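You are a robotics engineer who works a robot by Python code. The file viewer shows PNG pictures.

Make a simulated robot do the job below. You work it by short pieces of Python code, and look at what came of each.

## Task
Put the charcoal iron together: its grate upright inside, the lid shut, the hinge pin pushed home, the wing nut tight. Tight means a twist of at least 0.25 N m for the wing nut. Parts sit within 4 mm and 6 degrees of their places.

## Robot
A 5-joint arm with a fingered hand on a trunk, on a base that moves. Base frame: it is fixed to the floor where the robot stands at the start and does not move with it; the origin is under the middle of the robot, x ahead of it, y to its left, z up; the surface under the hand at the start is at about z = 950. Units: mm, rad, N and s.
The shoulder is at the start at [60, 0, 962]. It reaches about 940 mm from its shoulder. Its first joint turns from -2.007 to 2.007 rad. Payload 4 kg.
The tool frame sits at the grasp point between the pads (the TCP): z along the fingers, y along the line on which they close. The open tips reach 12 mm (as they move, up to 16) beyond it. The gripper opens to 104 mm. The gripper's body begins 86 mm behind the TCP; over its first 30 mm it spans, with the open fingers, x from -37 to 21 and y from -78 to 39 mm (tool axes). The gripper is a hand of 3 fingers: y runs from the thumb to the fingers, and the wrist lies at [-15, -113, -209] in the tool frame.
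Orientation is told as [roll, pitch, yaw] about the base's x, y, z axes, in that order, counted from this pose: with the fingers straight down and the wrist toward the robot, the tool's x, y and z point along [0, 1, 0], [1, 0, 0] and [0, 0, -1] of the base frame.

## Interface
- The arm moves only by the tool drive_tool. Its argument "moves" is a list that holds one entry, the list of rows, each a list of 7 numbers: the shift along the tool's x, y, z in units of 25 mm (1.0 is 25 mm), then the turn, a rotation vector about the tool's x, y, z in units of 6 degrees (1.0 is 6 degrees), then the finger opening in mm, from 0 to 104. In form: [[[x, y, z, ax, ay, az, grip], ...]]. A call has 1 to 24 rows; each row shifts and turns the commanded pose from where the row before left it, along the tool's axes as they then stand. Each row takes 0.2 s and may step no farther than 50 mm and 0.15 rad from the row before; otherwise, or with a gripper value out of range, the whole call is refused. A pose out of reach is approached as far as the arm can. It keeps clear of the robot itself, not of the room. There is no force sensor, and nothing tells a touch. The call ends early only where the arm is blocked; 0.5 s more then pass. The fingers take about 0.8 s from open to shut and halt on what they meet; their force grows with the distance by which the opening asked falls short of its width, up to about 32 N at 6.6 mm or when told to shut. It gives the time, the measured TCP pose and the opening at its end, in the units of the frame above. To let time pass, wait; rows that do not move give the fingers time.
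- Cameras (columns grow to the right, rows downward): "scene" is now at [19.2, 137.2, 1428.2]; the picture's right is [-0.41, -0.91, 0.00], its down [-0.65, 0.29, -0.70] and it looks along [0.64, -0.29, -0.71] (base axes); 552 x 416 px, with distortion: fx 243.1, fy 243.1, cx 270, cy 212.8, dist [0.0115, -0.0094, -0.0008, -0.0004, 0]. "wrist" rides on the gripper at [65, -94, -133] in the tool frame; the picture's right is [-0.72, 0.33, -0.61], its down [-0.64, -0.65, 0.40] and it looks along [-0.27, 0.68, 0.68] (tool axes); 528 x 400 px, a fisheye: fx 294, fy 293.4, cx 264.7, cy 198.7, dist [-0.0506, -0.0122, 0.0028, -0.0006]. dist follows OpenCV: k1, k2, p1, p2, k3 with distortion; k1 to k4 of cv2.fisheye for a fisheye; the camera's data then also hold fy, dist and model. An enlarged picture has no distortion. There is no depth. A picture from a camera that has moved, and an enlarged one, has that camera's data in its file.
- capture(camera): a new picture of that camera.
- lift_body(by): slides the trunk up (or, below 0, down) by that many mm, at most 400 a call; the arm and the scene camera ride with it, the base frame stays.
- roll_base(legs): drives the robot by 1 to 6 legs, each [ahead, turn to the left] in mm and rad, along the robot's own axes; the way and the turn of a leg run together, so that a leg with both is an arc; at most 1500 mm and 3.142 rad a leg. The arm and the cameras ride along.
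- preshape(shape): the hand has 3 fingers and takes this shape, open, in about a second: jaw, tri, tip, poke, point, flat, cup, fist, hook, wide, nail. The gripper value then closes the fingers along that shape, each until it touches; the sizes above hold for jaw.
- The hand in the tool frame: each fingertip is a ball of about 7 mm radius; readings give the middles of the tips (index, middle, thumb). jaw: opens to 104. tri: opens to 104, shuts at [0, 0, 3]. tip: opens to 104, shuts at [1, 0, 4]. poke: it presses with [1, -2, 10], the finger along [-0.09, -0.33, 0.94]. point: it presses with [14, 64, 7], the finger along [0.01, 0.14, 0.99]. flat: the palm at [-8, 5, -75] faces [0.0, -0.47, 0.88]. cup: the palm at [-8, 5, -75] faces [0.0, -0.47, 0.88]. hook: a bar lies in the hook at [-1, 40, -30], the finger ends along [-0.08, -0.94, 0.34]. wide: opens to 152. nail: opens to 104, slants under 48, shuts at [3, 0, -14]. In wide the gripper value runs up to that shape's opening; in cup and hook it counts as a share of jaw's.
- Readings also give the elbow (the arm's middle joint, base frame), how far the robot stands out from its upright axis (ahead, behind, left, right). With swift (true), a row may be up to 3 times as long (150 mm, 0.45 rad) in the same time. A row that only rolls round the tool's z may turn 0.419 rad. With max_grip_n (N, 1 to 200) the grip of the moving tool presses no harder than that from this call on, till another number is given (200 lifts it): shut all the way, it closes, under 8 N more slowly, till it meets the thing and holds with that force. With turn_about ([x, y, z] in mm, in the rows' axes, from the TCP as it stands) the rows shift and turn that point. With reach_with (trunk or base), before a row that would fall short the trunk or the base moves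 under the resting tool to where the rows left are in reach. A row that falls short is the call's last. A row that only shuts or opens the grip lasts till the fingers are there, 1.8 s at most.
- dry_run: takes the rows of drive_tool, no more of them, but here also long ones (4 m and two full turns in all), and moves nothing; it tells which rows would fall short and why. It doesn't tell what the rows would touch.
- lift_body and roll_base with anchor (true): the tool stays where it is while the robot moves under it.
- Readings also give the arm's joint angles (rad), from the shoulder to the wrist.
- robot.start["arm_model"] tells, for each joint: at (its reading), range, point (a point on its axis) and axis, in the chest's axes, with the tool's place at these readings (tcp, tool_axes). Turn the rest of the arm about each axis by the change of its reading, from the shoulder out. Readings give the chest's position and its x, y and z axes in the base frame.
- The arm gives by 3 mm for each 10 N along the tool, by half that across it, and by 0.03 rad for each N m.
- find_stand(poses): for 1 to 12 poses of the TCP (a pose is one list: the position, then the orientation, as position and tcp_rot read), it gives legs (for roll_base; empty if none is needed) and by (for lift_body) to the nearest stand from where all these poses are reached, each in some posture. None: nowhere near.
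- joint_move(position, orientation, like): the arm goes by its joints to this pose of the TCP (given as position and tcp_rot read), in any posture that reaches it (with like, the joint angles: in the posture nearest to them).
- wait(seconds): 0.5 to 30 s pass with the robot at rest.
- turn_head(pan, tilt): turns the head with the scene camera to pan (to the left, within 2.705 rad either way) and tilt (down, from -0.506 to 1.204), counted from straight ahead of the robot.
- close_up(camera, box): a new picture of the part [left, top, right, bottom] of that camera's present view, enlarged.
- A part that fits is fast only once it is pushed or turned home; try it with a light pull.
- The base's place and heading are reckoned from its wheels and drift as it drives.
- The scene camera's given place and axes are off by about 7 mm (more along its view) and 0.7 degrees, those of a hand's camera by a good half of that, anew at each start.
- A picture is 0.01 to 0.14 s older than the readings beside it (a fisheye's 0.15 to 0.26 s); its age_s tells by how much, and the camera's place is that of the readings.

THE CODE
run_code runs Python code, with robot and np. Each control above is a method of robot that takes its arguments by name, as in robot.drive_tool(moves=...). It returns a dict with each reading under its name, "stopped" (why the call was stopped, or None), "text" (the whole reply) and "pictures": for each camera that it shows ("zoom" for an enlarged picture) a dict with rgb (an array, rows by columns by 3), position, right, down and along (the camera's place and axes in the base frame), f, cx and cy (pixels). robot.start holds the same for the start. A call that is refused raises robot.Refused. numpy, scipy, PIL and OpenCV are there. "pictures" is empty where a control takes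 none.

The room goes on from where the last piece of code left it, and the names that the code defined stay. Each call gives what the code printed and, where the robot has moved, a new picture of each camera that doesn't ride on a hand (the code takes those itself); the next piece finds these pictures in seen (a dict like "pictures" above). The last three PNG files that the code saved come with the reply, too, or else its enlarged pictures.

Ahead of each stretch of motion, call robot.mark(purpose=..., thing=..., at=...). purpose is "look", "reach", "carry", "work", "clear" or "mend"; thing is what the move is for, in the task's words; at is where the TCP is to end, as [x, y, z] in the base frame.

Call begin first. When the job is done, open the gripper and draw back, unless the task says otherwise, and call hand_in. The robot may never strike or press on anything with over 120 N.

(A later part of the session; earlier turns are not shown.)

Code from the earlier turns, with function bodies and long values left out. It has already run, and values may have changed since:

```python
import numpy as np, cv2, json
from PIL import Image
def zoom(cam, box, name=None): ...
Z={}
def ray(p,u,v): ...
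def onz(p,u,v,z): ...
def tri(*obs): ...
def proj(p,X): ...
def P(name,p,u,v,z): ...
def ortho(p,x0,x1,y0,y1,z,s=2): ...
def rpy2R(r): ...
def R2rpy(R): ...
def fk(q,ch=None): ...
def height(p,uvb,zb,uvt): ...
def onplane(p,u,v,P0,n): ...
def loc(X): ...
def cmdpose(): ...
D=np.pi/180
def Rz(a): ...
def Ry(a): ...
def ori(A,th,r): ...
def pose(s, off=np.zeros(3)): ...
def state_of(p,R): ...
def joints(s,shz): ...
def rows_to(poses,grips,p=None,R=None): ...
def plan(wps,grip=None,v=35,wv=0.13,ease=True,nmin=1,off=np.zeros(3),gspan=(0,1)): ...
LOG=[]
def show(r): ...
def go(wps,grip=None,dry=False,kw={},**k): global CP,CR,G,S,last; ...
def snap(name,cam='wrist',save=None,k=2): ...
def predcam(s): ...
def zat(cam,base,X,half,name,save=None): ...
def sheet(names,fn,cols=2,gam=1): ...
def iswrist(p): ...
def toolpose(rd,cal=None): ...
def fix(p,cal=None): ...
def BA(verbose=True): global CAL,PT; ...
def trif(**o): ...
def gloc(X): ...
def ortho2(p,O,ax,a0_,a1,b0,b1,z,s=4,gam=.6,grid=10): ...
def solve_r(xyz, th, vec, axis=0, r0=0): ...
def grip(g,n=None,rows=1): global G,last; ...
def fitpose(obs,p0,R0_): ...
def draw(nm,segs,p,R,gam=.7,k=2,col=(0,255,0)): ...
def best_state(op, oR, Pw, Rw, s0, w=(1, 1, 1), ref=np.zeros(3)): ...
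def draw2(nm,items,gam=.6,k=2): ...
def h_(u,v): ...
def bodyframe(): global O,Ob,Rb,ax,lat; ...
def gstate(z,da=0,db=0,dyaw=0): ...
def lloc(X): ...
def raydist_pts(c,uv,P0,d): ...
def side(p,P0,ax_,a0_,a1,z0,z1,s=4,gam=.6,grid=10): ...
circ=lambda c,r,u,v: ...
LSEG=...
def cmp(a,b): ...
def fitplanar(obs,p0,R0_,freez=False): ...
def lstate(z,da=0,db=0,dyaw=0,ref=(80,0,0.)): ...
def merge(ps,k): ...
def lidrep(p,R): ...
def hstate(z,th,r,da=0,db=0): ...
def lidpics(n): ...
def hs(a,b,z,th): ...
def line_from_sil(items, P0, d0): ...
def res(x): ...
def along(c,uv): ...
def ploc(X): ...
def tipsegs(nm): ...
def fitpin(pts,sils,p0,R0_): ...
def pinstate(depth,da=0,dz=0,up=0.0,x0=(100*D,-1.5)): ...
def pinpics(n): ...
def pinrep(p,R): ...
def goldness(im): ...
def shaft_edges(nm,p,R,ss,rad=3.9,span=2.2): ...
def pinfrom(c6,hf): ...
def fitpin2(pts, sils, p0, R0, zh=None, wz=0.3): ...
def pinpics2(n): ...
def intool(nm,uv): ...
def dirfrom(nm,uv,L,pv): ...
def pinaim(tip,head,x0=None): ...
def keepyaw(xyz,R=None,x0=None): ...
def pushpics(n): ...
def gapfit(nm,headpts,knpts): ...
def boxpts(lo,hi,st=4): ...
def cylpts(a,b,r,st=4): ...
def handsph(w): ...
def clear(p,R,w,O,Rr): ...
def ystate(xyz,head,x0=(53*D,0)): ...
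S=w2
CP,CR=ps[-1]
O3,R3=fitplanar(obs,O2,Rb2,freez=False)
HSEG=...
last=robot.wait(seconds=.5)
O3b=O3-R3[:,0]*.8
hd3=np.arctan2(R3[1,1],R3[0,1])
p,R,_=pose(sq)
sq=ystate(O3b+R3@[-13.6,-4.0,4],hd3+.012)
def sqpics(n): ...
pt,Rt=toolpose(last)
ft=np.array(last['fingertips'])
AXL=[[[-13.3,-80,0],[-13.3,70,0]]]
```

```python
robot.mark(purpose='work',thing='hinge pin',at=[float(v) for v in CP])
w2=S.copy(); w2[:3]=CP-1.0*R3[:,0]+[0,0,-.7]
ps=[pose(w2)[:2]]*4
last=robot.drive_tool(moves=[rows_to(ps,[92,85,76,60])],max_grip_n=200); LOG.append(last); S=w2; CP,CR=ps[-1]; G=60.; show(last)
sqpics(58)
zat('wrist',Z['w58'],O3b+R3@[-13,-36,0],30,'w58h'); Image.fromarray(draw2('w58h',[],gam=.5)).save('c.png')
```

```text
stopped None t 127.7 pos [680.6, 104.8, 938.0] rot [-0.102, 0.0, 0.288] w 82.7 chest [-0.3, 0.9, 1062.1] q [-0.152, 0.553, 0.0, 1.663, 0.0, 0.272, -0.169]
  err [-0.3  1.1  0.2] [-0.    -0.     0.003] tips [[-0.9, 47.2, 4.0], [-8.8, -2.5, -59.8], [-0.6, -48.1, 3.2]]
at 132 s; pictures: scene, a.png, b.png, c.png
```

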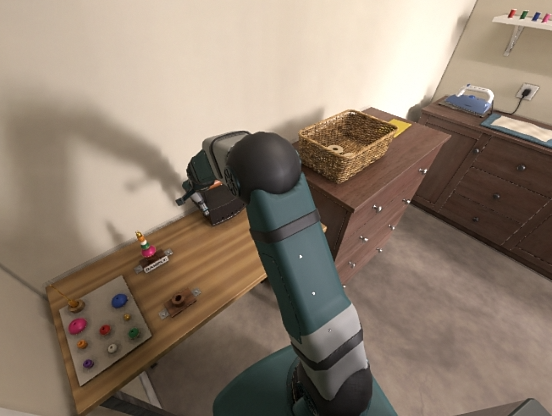

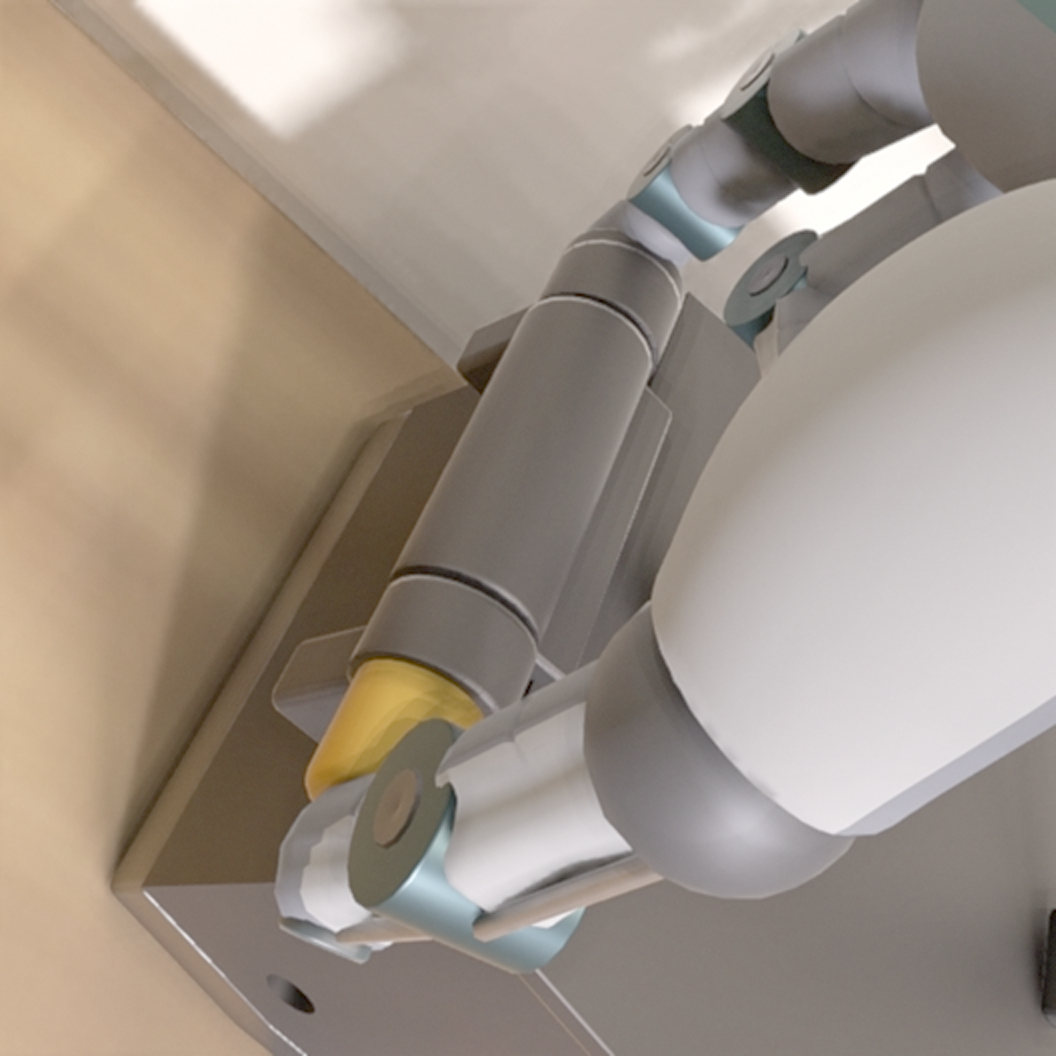

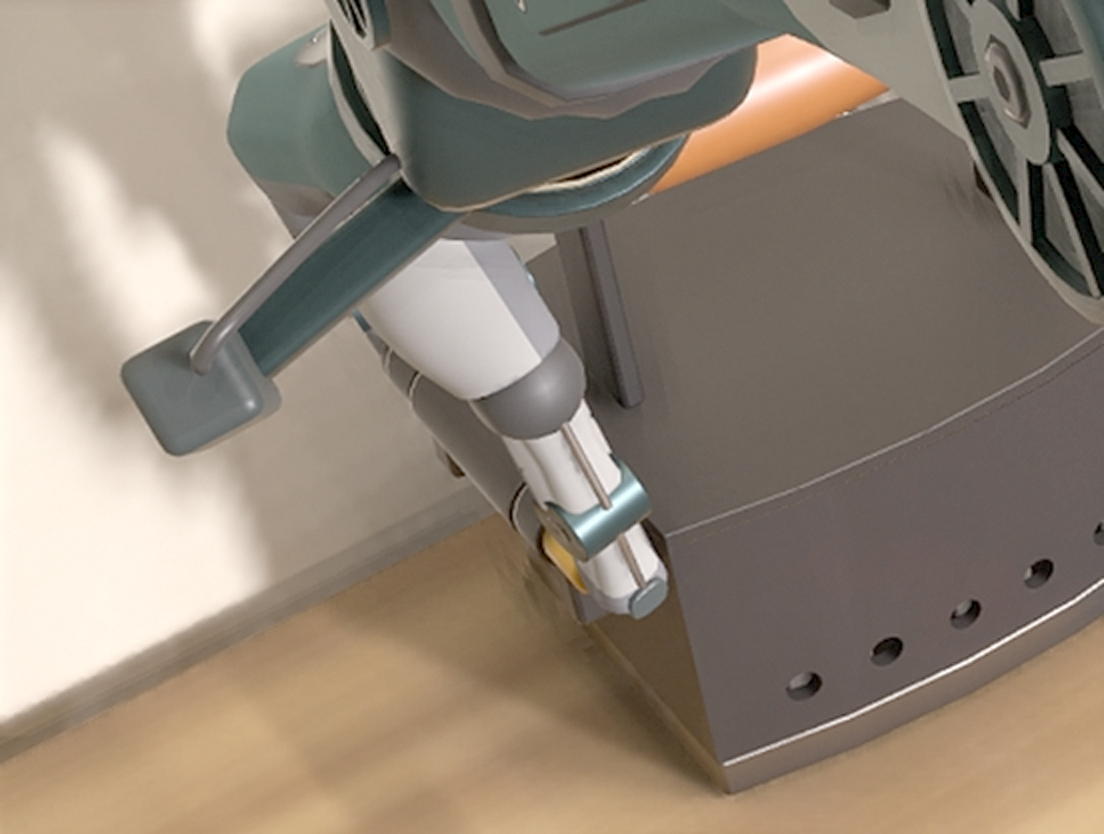

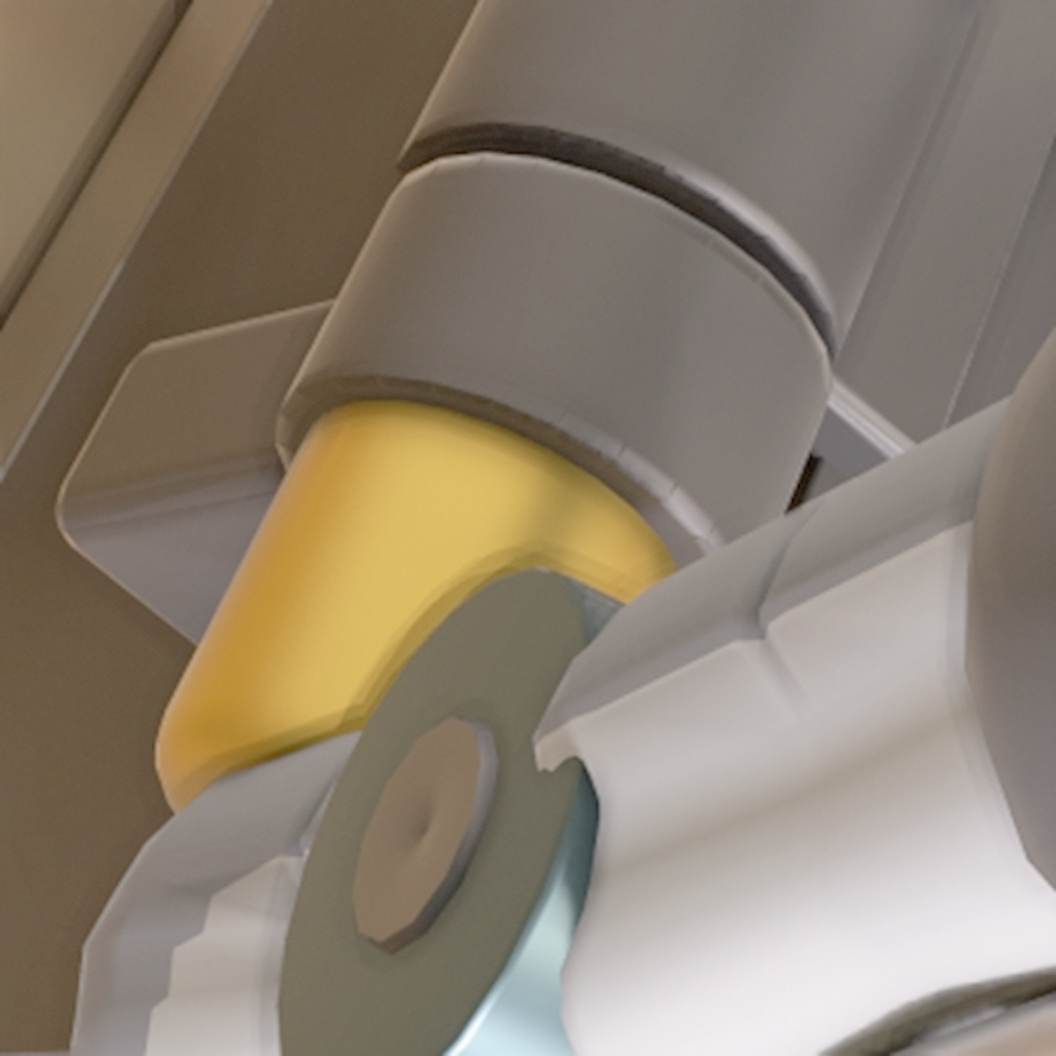

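```python
Image.fromarray(draw2('w2nut',[],gam=.7,k=4)[600:1700,600:1500]).save('a.png')
Image.fromarray(draw2('w1nut',[],gam=.7,k=4)[600:1500,700:1500]).save('b.png')
print([k for k in PT] if isinstance(PT,dict) else PT)
for k in PT:
    if 'nut' in k or 'wing' in k: print(k,PT[k])
```

```text
['nut', 'stud', 'nose_in', 'nose_f', 'nose_n', 'hfi', 'hfo', 'hni', 'hno', 'hnb', 'lidhole', 'lidhn', 'lidhf', 'pintip', 'gwr', 'gwl', 'gnl', 'scr1', 'scr2', 'shelf_f', 'kf2', 'kn2', 'stud2', 'lid14', 'kf', 'kn', 'hfo2', 'lid17', 'kn3', 'hno3', 'lc3']
nut [ 720.866 -185.631  861.683]
at 132 s; pictures: a.png, b.png
```

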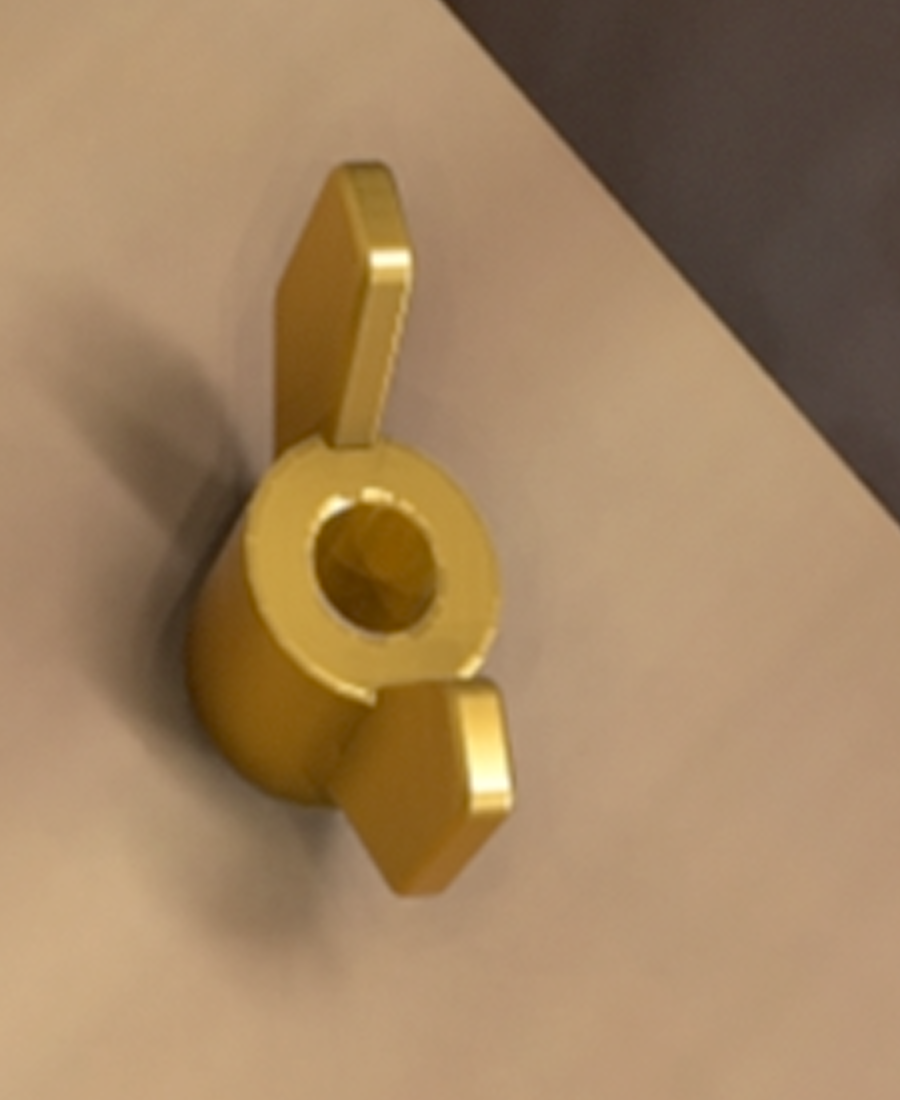

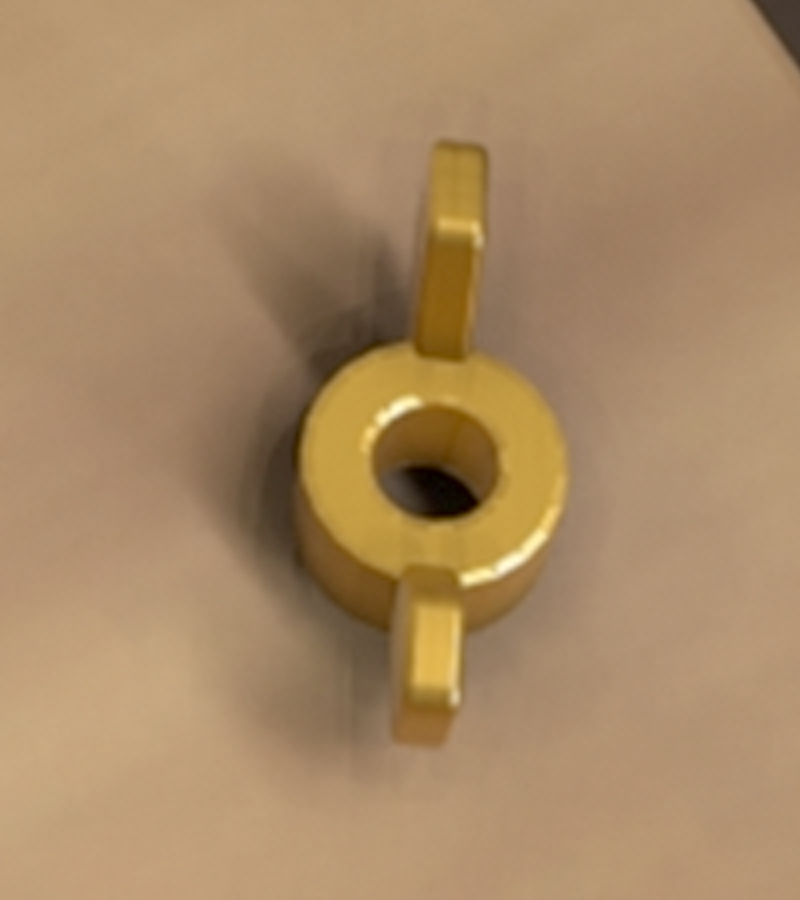

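```python
q4=lambda u,v,x0,y0:((u+x0+.5)/4-.5,(v+y0+.5)/4-.5)
c2,c1=fix('w2nut'),fix('w1nut')
N0=PT['nut'].copy()
for nm,a,b in (('hole',(375,565),(436,460)),('far top in',(390,258),(457,230)),('far top out',(365,165),(460,145)),('near top out',(490,803),(436,700)),('near low out',(422,893),(420,743))):
    X,e=tri((c2,*q4(*a,600,600)),(c1,*q4(*b,700,600))); print(nm,X,e,(X-N0).round(1))
Nc=onz(c2,*q4(375,565,600,600),861.6); wd=np.array([np.cos(-.34),np.sin(-.34),0]); wn=np.cross([0,0,1],wd)
print(Nc)
for uv in ((333,445),(370,258),(345,165),(277,297),(275,455),(375,700),(450,683),(470,803),(400,893),(328,775)):
    X=onplane(c2,*q4(*uv,600,600),Nc+1.75*wn,wn); print(uv,((X-Nc)@wd).round(1),(X[2]-849).round(1))
print('hub r',[np.linalg.norm(onz(c2,*q4(*uv,600,600),861.6)-Nc).round(1) for uv in ((246,540),(500,590),(314,560),(438,575))], 'bottom',onz(c2,*q4(188,650,600,600),849)-Nc)
```

```text
hole [ 721.4 -186.1  860.5] [0.1, 0.1] [ 0.5 -0.5 -1.2]
far top in [ 734.  -190.5  870.2] [0.0, 0.0] [13.1 -4.9  8.5]
far top out [ 740.2 -192.6  869.3] [0.1, 0.1] [19.3 -7.   7.6]
near top out [ 702.1 -179.7  868.6] [0.0, 0.0] [-18.8   5.9   6.9]
near low out [ 702.5 -179.6  857.9] [0.1, 0.1] [-18.4   6.   -3.8]
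[ 720.861 -185.295  861.6  ]
(333, 445) 7.4 13.4
(370, 258) 13.1 22.8
(345, 165) 19.6 21.9
(277, 297) 19.3 9.7
(275, 455) 11.8 5.3
(375, 700) -8.6 12.4
(450, 683) -13.5 22.5
(470, 803) -20.9 22.1
(400, 893) -20.2 10.8
(328, 775) -8.6 4.1
hub r [np.float64(9.0), np.float64(8.8), np.float64(4.3), np.float64(4.4)] bottom [  5.024   6.701 -12.6  ]
at 132 s; pictures: none, as the robot has not moved
```

```python
NUT=np.array([721.1,-185.9,849.]); hdn=-.326
sg=ystate(NUT+[0,0,20.5],hdn); print(sg,pose(sg)[1].round(3))
pre=sg.copy(); pre[2]+=28
w_=lambda a,b,z,r=0,th=53*D: np.r_[O3b+R3@[a,b,z],th,r]
wps=[w_(-15,-5,30,S[4],S[3]),w_(-8,-62,52,-.1),w_(105,-108,45),w_(235,-78,10),pre]
rows,ps,s,g=plan(wps,54,v=38,gspan=(.15,.5))
for (p,R),r in zip(ps,rows): print((R3.T@(p-O3b)).round(),round(r[6]),{k:(float(min(v)) if k!='bmax' else v) for k,v in clear(p,R,r[6],O3b,R3).items()})
```

```text
[ 721.1   -185.9    869.5      0.925    0.035] [[ 0.32   0.947  0.007]
 [ 0.947 -0.32   0.02 ]
 [ 0.021 -0.    -1.   ]]
[-15.  -4.  23.] 60 {'post': 13.0, 'handle': 12.8, 'lid': 16.9, 'hinge': 2.5, 'bmax': 58}
[-15. -25.  43.] 60 {'post': 10.9, 'handle': 16.6, 'lid': 35.0, 'hinge': 22.5, 'bmax': 38}
[ -8. -62.  52.] 59 {'post': 12.2, 'handle': 16.6, 'lid': 41.3, 'hinge': 31.9, 'bmax': 1}
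[ 15. -75.  51.] 58 {'post': 4.2, 'handle': 1.2, 'lid': 40.3, 'hinge': 40.9, 'bmax': -13}
[ 50. -90.  49.] 56 {'post': 40.7, 'handle': 14.8, 'lid': 38.7, 'hinge': 68.2, 'bmax': -29}
[  88. -103.   47.] 55 {'post': 34.7, 'handle': 28.2, 'lid': 39.8, 'hinge': 105.1, 'bmax': -43}
[ 121. -111.   43.] 54 {'post': 46.3, 'handle': 43.2, 'lid': 46.0, 'hinge': 138.3, 'bmax': -52}
[ 156. -108.   37.] 54 {'post': 65.4, 'handle': 66.3, 'lid': 50.9, 'hinge': 166.4, 'bmax': -51}
[192. -98.  28.] 54 {'post': 84.4, 'handle': 87.6, 'lid': 52.4, 'hinge': 180.1, 'bmax': -42}
[223. -84.  16.] 54 {'post': 104.8, 'handle': 106.9, 'lid': 53.2, 'hinge': 182.8, 'bmax': -29}
[247. -70.   1.] 54 {'post': 91.7, 'handle': 90.4, 'lid': 59.2, 'hinge': 181.2, 'bmax': -16}
[267. -53. -23.] 54 {'post': 73.3, 'handle': 73.8, 'lid': 66.3, 'hinge': 175.0, 'bmax': 1}
[275. -43. -37.] 54 {'post': 68.0, 'handle': 69.1, 'lid': 60.9, 'hinge': 172.5, 'bmax': 11}
at 132 s; pictures: none, as the robot has not moved
```

```python
wps=[w_(-15,-5,30,S[4],S[3]),w_(-17,-55,48,-.13),w_(12,-108,48,-.07),w_(125,-120,38),w_(238,-82,5),pre]
Gs=G; G=99.
rows,ps,s,g=plan(wps,54,v=38,gspan=(.14,.4)); G=Gs
m=[]
for (p,R),r in zip(ps,rows): c=clear(p,R,r[6],O3b,R3); m.append((tuple((R3.T@(p-O3b)).round()),round(r[6]),float(min(min(v) for k,v in c.items() if k!='bmax'))))
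print(m)
if min(x[2] for x in m[1:])>9:
    robot.mark(purpose='clear',thing='hinge pin',at=[float(v) for v in wps[0][:3]])
    grip(99)
    zat('wrist',snap('w59'),O3b+R3@[-13,-36,0],30,'w59h'); Image.fromarray(draw2('w59h',[],gam=.5)).save('c.png')
    robot.mark(purpose='reach',thing='wing nut',at=[float(v) for v in sg[:3]])
    go(wps,54,v=38,gspan=(.14,.4))
    b=snap('w60'); sc=robot.capture(camera='scene')['pictures']['scene']
    zat('wrist',b,NUT+[0,0,25],70,'w60n'); zat('scene',sc,NUT+[0,0,25],24,'s60')
    Image.fromarray(draw2('w60n',[tipsegs('w60n')],gam=.6)).save('a.png'); Image.fromarray(draw2('s60',[tipsegs('s60')],gam=.6)).save('b.png')
```

```text
[((np.float64(-15.0), np.float64(-5.0), np.float64(24.0)), 99, 9.8), ((np.float64(-17.0), np.float64(-28.0), np.float64(43.0)), 99, 12.9), ((np.float64(-14.0), np.float64(-68.0), np.float64(48.0)), 87, 18.3), ((np.float64(5.0), np.float64(-104.0), np.float64(48.0)), 73, 24.6), ((np.float64(36.0), np.float64(-113.0), np.float64(47.0)), 58, 36.0), ((np.float64(74.0), np.float64(-118.0), np.float64(44.0)), 54, 42.4), ((np.float64(113.0), np.float64(-120.0), np.float64(40.0)), 54, 48.1), ((np.float64(149.0), np.float64(-118.0), np.float64(34.0)), 54, 54.7), ((np.float64(186.0), np.float64(-108.0), np.float64(25.0)), 54, 56.2), ((np.float64(220.0), np.float64(-93.0), np.float64(14.0)), 54, 57.1), ((np.float64(246.0), np.float64(-76.0), np.float64(-1.0)), 54, 61.1), ((np.float64(267.0), np.float64(-55.0), np.float64(-24.0)), 54, 66.9), ((np.float64(275.0), np.float64(-43.0), np.float64(-37.0)), 54, 60.9)]
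stopped None t 137.3 pos [680.1, 103.9, 938.2] rot [-0.104, 0.001, 0.287] w 93.3 chest [-0.3, 0.7, 1062.1] q [-0.15, 0.553, 0.0, 1.663, 0.0, 0.274, -0.169]
  err [-0.8  0.2  0.4] [-0.003  0.     0.002] tips [[-0.5, 57.2, 3.4], [-9.4, -4.1, -46.1], [-1.7, -58.1, 2.1]]
stopped None t 140.3 pos [719.4, -188.8, 897.4] rot [0.017, 0.004, -0.324] w 51.8 chest [-0.2, 0.6, 1062.1] q [0.3, 0.766, 0.0, 1.424, 0.0, 0.309, 0.031]
  err [-1.7 -2.9 -0.1] [-0.003  0.005  0.002] tips [[-0.3, 33.7, 3.9], [-9.4, -4.1, -46.1], [-0.5, -35.1, 2.2]]
at 140 s; pictures: scene, c.png, a.png, b.png
```

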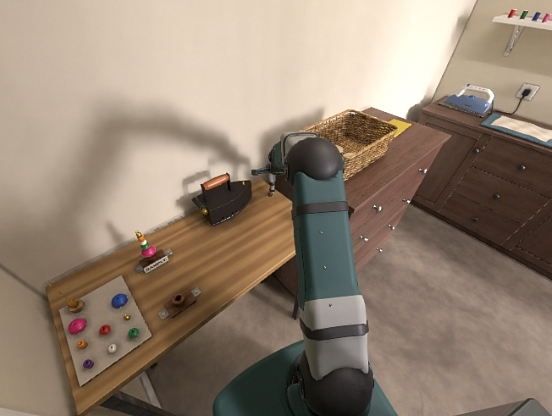

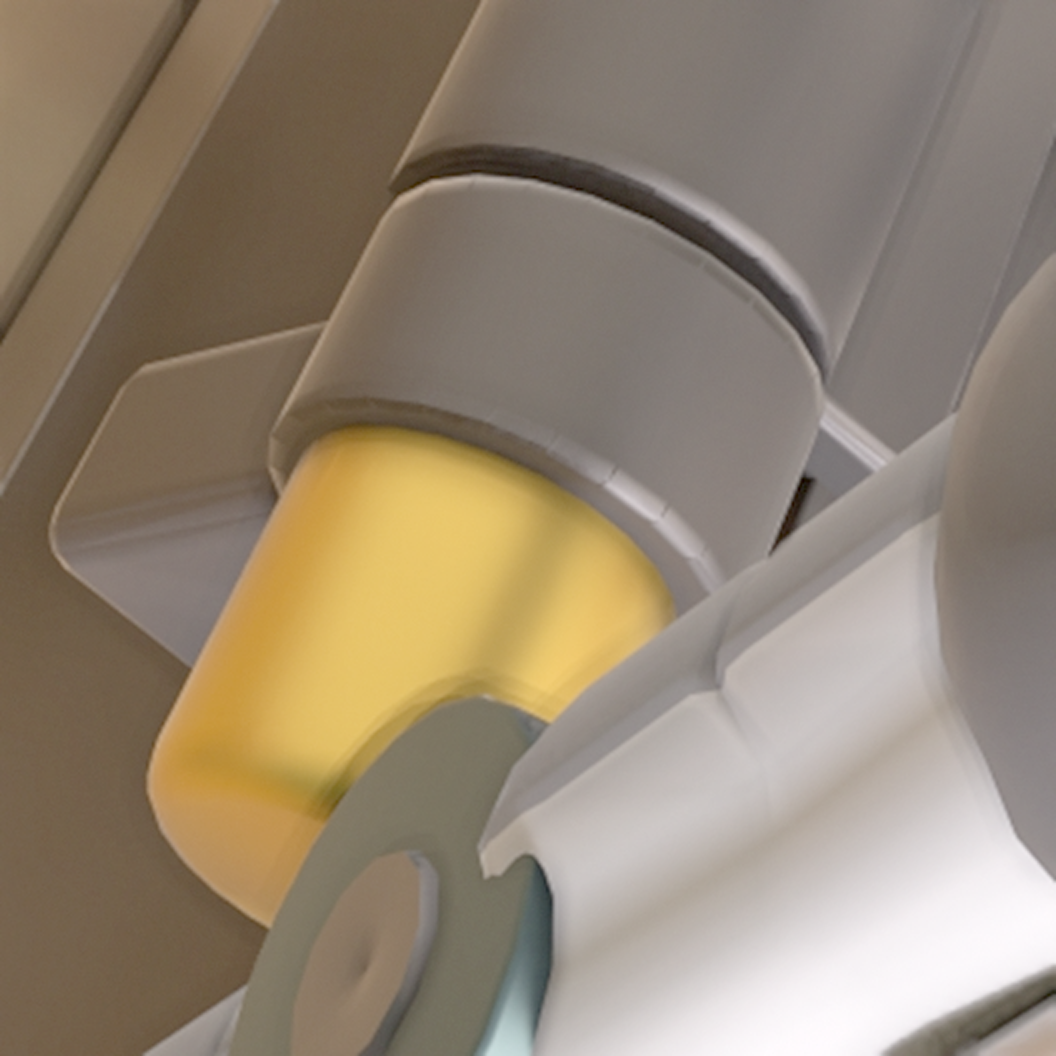

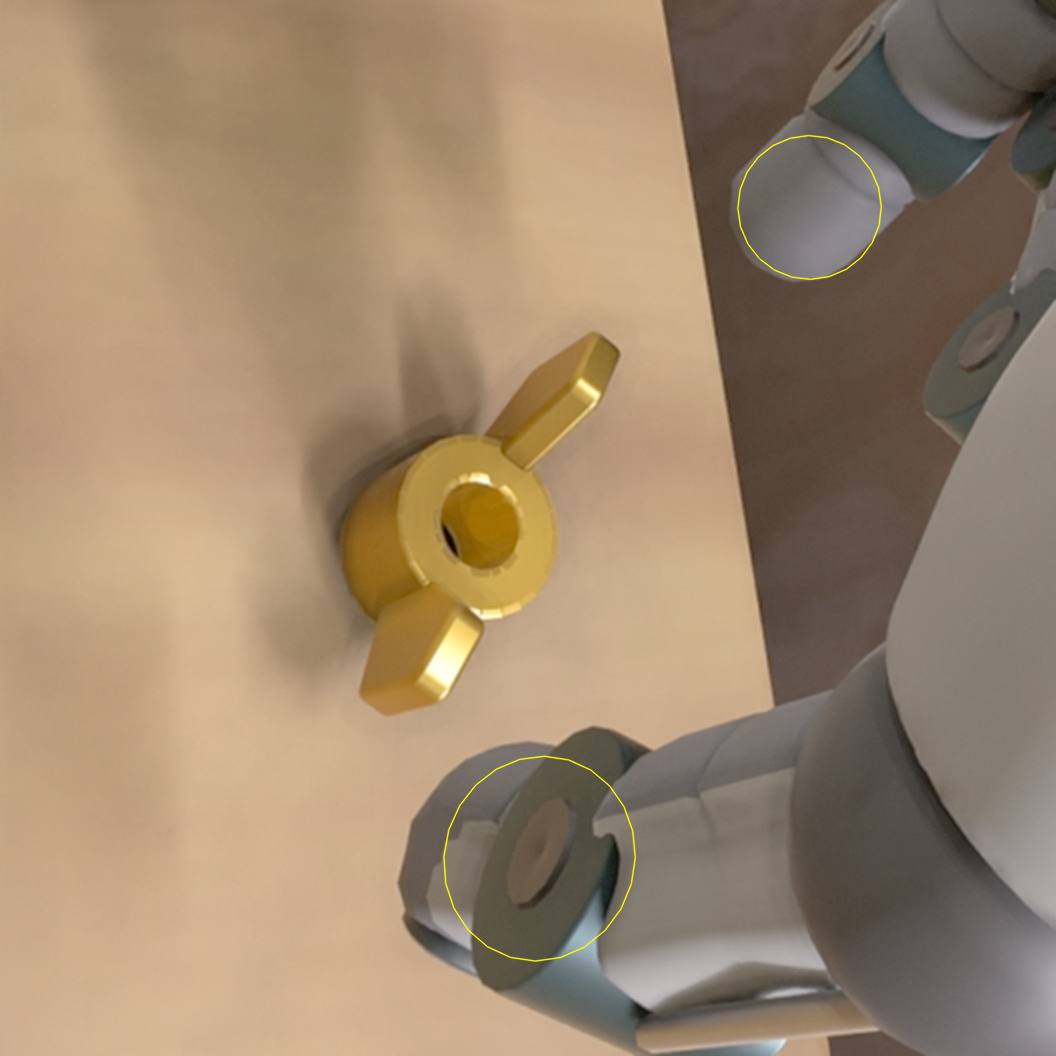

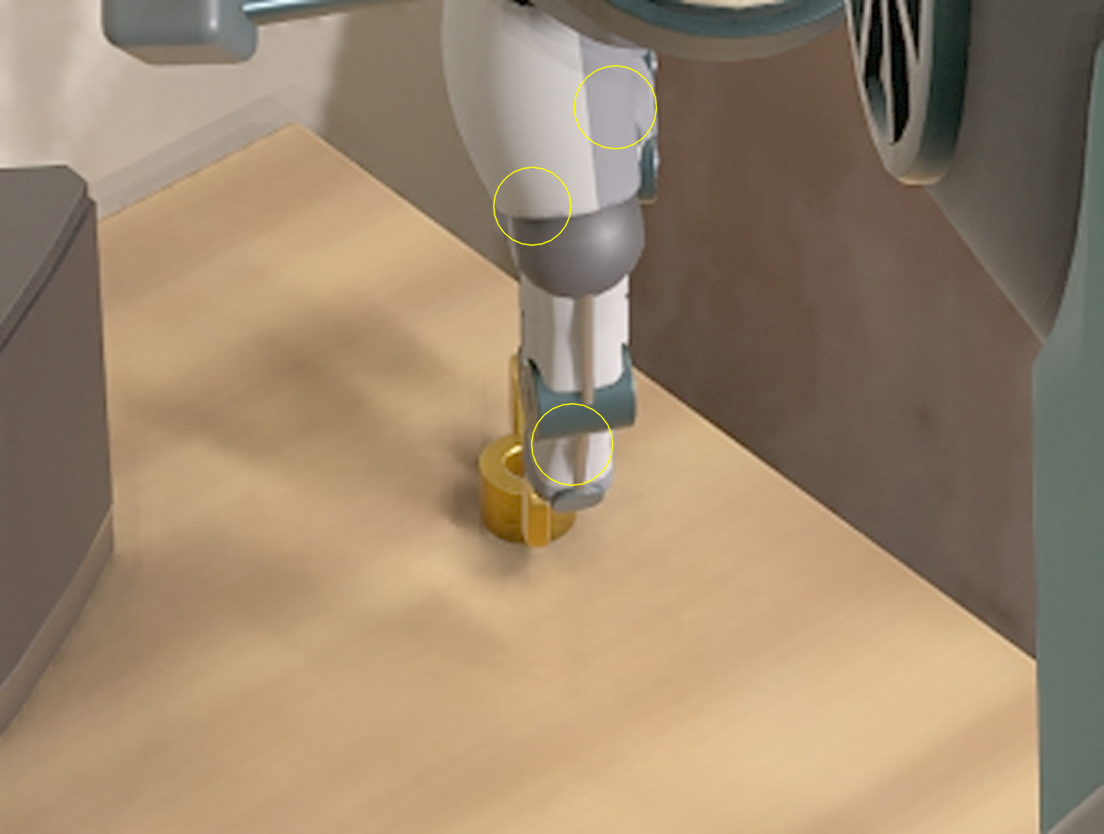

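```python
zat('scene',sc,O3b+R3@[-13,-36,0],10,'s60p'); zat('scene',sc,O3b+R3@[175,0,5],10,'s60s'); zat('scene',sc,O3b+R3@[90,0,-10],40,'s60g')
WING=[(8.6,12.5),(13.3,22.6),(20.1,22),(19.9,10.3),(8.8,4)]
NSEG=[circ([0,0,h],r,[1,0,0],[0,1,0]) for h,r in ((0,9),(12.5,9),(12.5,4.3))]+[[[sx*r,sy*1.8,h] for r,h in WING] for sx in (1,-1) for sy in (1,-1)]
obs=[('w60n',(0,0,12.5),h_(479,526)),('w60n',(20.1,0,22),h_(607,343)),('w60n',(13.3,0,22.6),h_(589,394)),('w60n',(-20.1,0,22),h_(432,688)),('w60n',(-19.9,0,10.3),h_(374,703)),('w60n',(-13.3,0,22.6),h_(473,621))]
Np,NR=fitplanar(obs,NUT,Rz(hdn),freez=True); print(Np,np.arctan2(NR[1,0],NR[0,0]))
Np,NR=fitplanar(obs,NUT,Rz(hdn)); print(Np,np.arctan2(NR[1,0],NR[0,0]))
pt,Rt=toolpose(last); print([(NR.T@(pt+Rt@np.array(t)-Np)).round(1) for t in last['fingertips']])
Image.fromarray(draw2('s60',[(NSEG,Np,NR,(0,255,0)),tipsegs('s60')],gam=.6)).save('a.png')
sheet(['s60p','s60s'],'b.png',gam=.6); Image.fromarray(draw2('s60g',[(LSEG[:5]+HSEG,O3b,R3,(0,255,0))],gam=.6)).save('c.png')
```

```text
res mm [-0.1  0.2  0.2  0.1 -0.2 -0.1  0.3 -0.3 -0.   0.5 -0.1 -0.3] x [ 2.371 -0.775 -0.006 -1.389]
[ 723.471 -186.675  847.611] -0.3315872569300647
res mm [-0.1  0.2  0.4 -0.1 -0.1 -0.2  0.2 -0.2 -0.1  0.7 -0.1 -0.2] x [ 1.79  -0.072 -0.007  0.   ]
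[ 722.89  -185.972  849.   ] -0.3325401788866445
[array([31.3, -3.8, 44.4]), array([ -6.2, -14. ,  94.3]), array([-37.5,  -4.6,  46.3])]
b.png [('s60p', (417, 552), 3694.5), ('s60s', (417, 552), 3694.5)]
at 140 s; pictures: a.png, b.png, c.png
```

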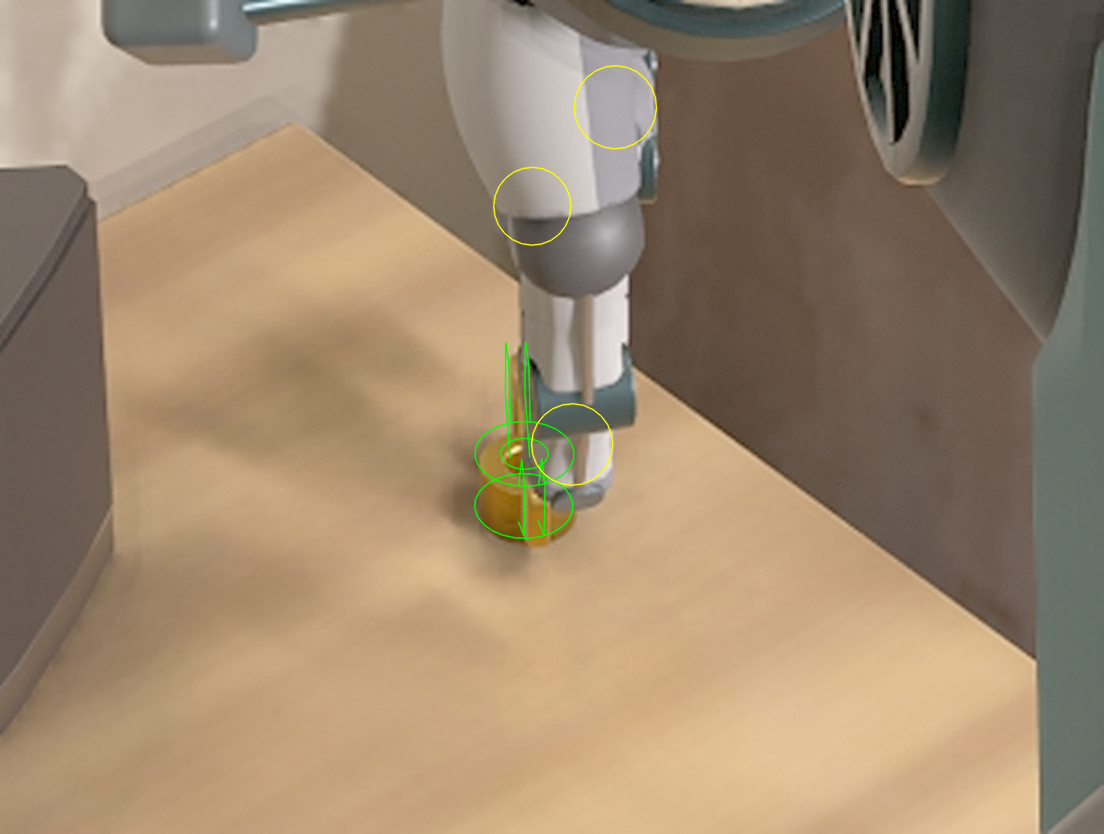

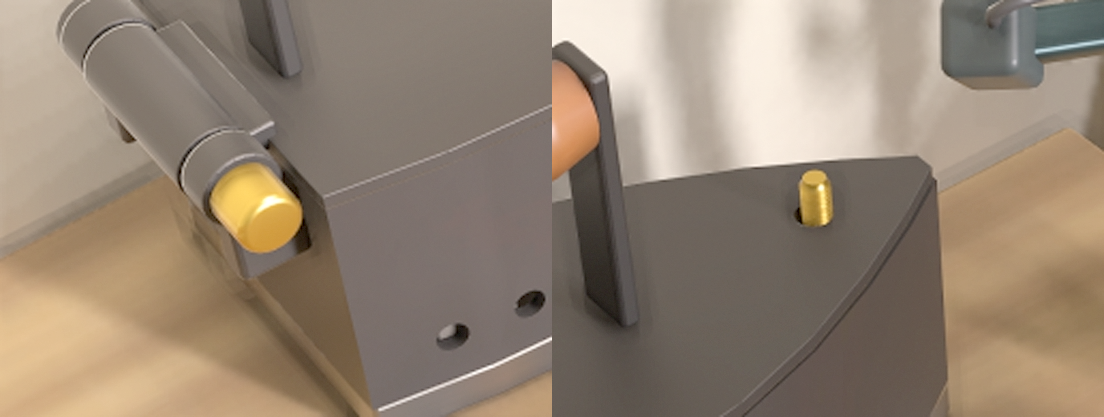

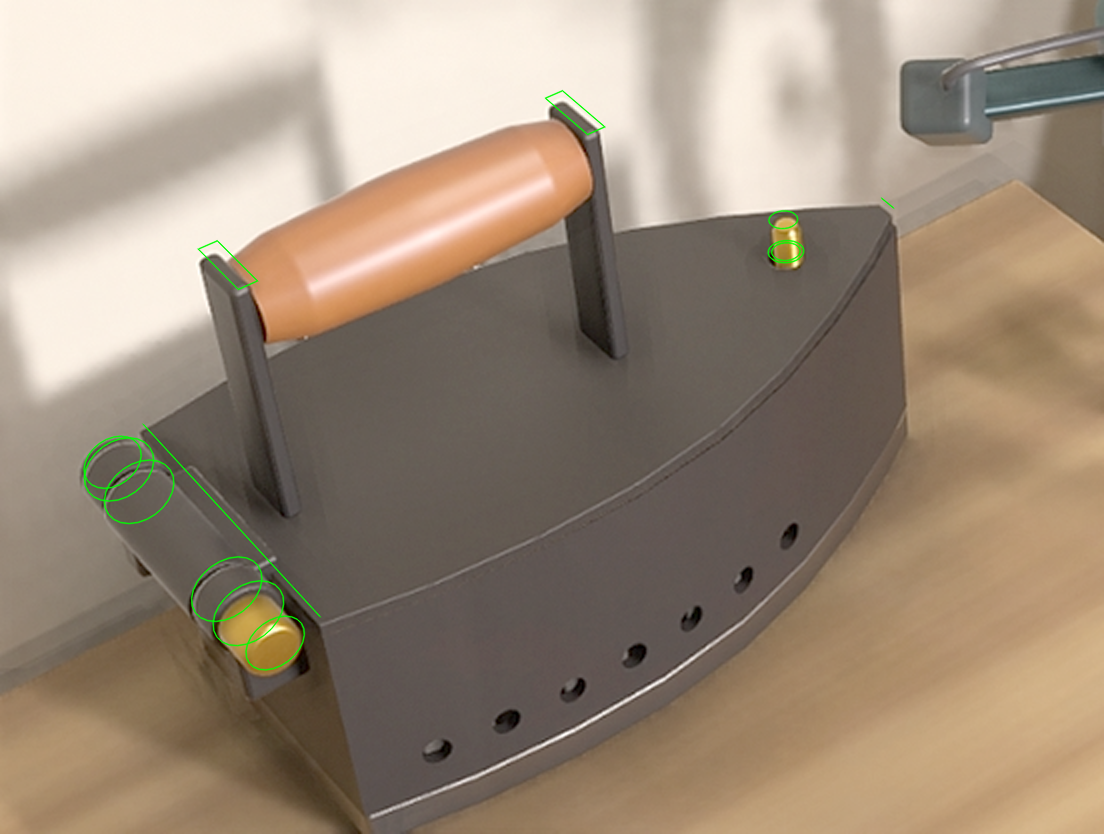

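```python
t_=CP+NR@[1.7,3.5,-28.3]
sg=ystate(t_,-.331); mid_=sg.copy(); mid_[2]+=15
robot.mark(purpose='reach',thing='wing nut',at=[float(v) for v in sg[:3]])
ps=[pose(s)[:2] for s in (S*.5+mid_*.5,mid_,mid_*.35+sg*.65,sg,sg)]
last=robot.drive_tool(moves=[rows_to(ps,[54,54,52,50,50])]); LOG.append(last); S=sg; CP,CR=ps[-1]; G=50.; show(last)
def nutpics(n,X,hw=50,hs=16,items=None):
    b=snap('w%d'%n); sc=robot.capture(camera='scene')['pictures']['scene']
    zat('wrist',b,X,hw,'w%dn'%n); zat('scene',sc,X,hs,'s%d'%n)
    Image.fromarray(draw2('w%dn'%n,items or [],gam=.6)).save('a.png'); Image.fromarray(draw2('s%d'%n,items or [],gam=.6)).save('b.png')
nutpics(61,NUT+[0,0,16],60)
```

```text
stopped None t 141.5 pos [723.2, -182.6, 869.1] rot [0.024, 0.002, -0.327] w 49.2 chest [-0.3, 0.6, 1062.1] q [0.293, 0.813, 0.0, 1.422, 0.0, 0.258, 0.042]
  err [-0.6  0.5 -0.1] [-0.003  0.003  0.004] tips [[0.6, 32.0, 4.0], [-9.4, -4.1, -46.1], [-0.1, -31.6, 2.9]]
at 142 s; pictures: scene, a.png, b.png
```

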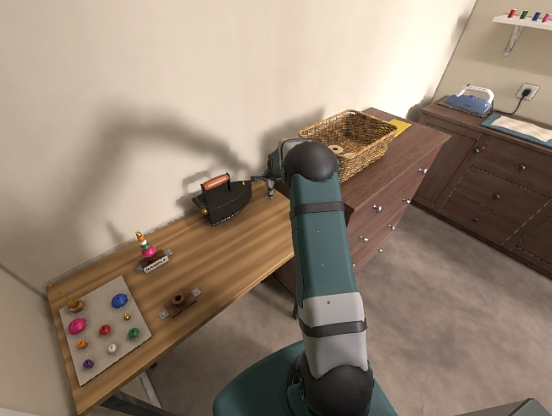

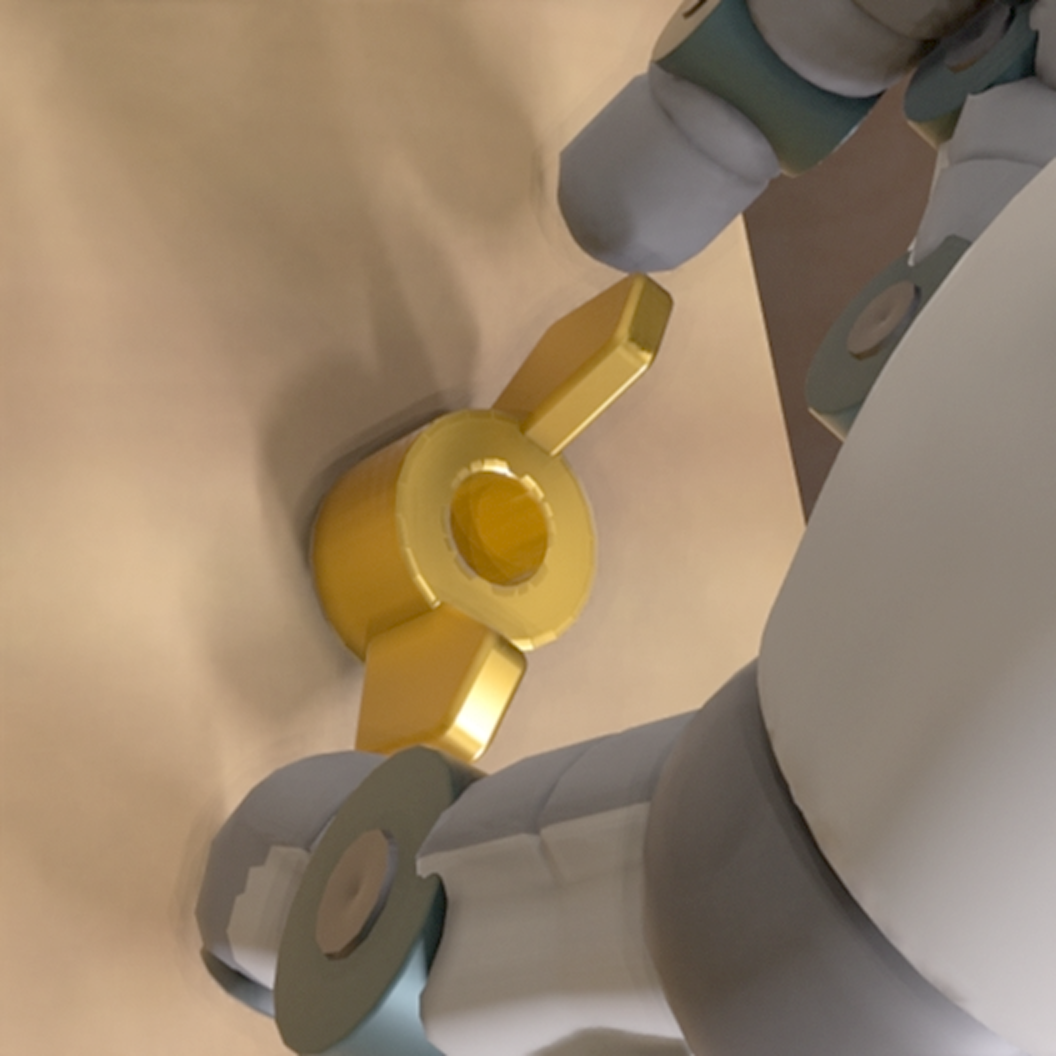

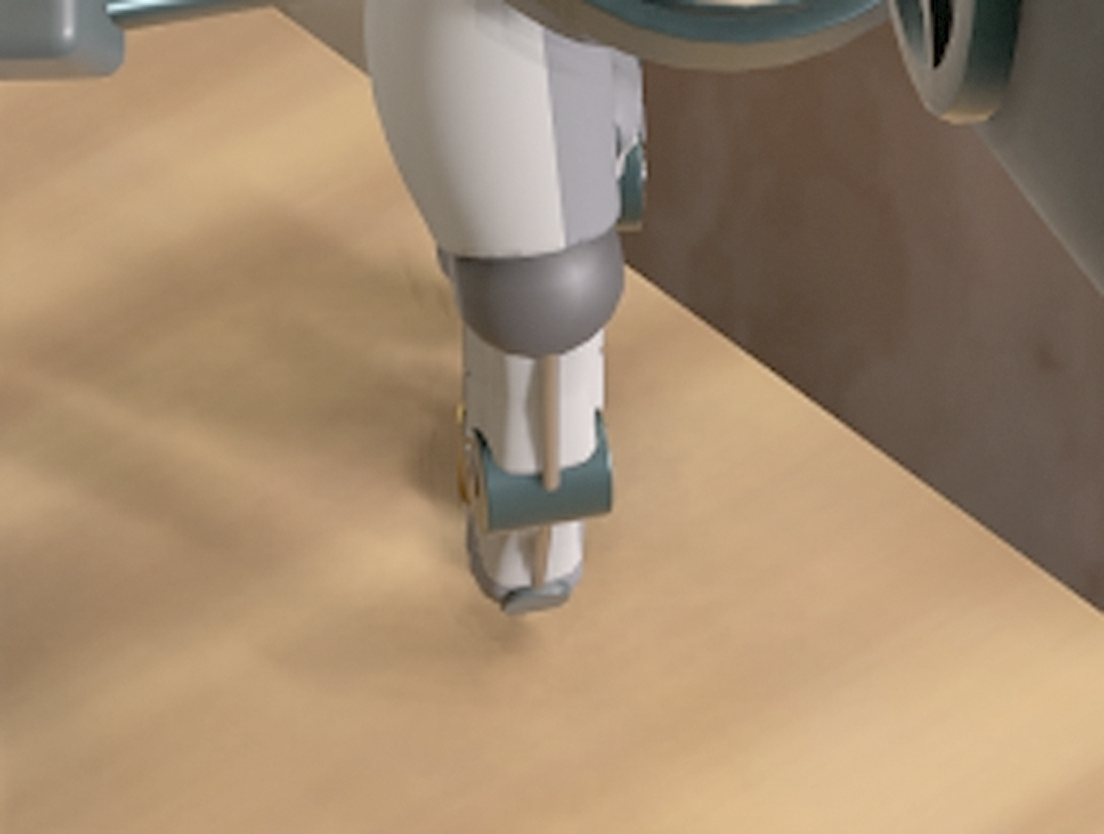

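```python
obs=[('w61n',(0,0,12.5),h_(498,527)),('w61n',(20.1,0,22),h_(655,287)),('w61n',(13.3,0,22.6),h_(637,355)),('w61n',(-20.1,0,22),h_(462,745)),('w61n',(-13.3,0,22.6),h_(512,648)),('w61n',(19.9,1.8,10.3),h_(548,328))]
Np,NR=fitplanar(obs,NUT,Rz(hdn),freez=True); print(Np,np.arctan2(NR[1,0],NR[0,0]))
pt,Rt=toolpose(last); print([(NR.T@(pt+Rt@np.array(t)-Np)).round(1) for t in last['fingertips']])
Np,NR=fitplanar(obs,NUT,Rz(hdn)); print(Np,np.arctan2(NR[1,0],NR[0,0]))
print([(NR.T@(pt+Rt@np.array(t)-Np)).round(1) for t in last['fingertips']])
for z in (14,17): print(z,'index',(NR.T@(onz(fix('w61n'),*h_(640,190),849+z)-Np)).round(1),'thumb',(NR.T@(onz(fix('w61n'),*h_(322,880),849+z)-Np)).round(1),
   'thumb s',(NR.T@(onz(fix('s61'),*h_(526,550),849+z)-Np)).round(1))
print('hub left edge s61',(NR.T@(onplane(fix('s61'),*h_(458,480),Np,NR[:,0])-Np)).round(1),'s60',(NR.T@(onplane(fix('s60'),*h_(480,500),Np,NR[:,0])-Np)).round(1))
Image.fromarray(draw2('w61n',[(NSEG,Np,NR,(0,255,0)),tipsegs('w61n')],gam=.6)).save('a.png');Image.fromarray(draw2('s61',[(NSEG,Np,NR,(0,255,0)),tipsegs('s61')],gam=.6)).save('b.png')
```

```text
res mm [-0.3  0.4  0.2  0.1 -0.2 -0.2  0.4 -0.3 -0.2  0.2  0.2 -0.2] x [ 1.128 -0.738 -0.002 -1.828]
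[ 722.228 -186.638  847.172] -0.32838396213558546
[array([31.6,  4.9, 17.9]), array([-4.4, -6.4, 67.8]), array([-32. ,   4.1,  19.1])]
res mm [-0.3  0.4  0.3 -0.  -0.1 -0.3  0.2 -0.1 -0.3  0.3  0.3 -0.3] x [ 0.211  0.486 -0.007  0.   ]
[ 721.311 -185.414  849.   ] -0.3325090489483941
[array([32.9,  4.1, 16.1]), array([-3.1, -7.2, 66. ]), array([-30.7,   3.1,  17.3])]
14 index [33.5  1.2 14. ] thumb [-29.4   1.7  14. ] thumb s [-30.2   1.6  14. ]
17 index [30.8  2.5 17. ] thumb [-30.7   3.   17. ] thumb s [-33.5   1.9  17. ]
hub left edge s61 [0.  8.2 0.5] s60 [0.  8.1 3.3]
at 142 s; pictures: a.png, b.png
```

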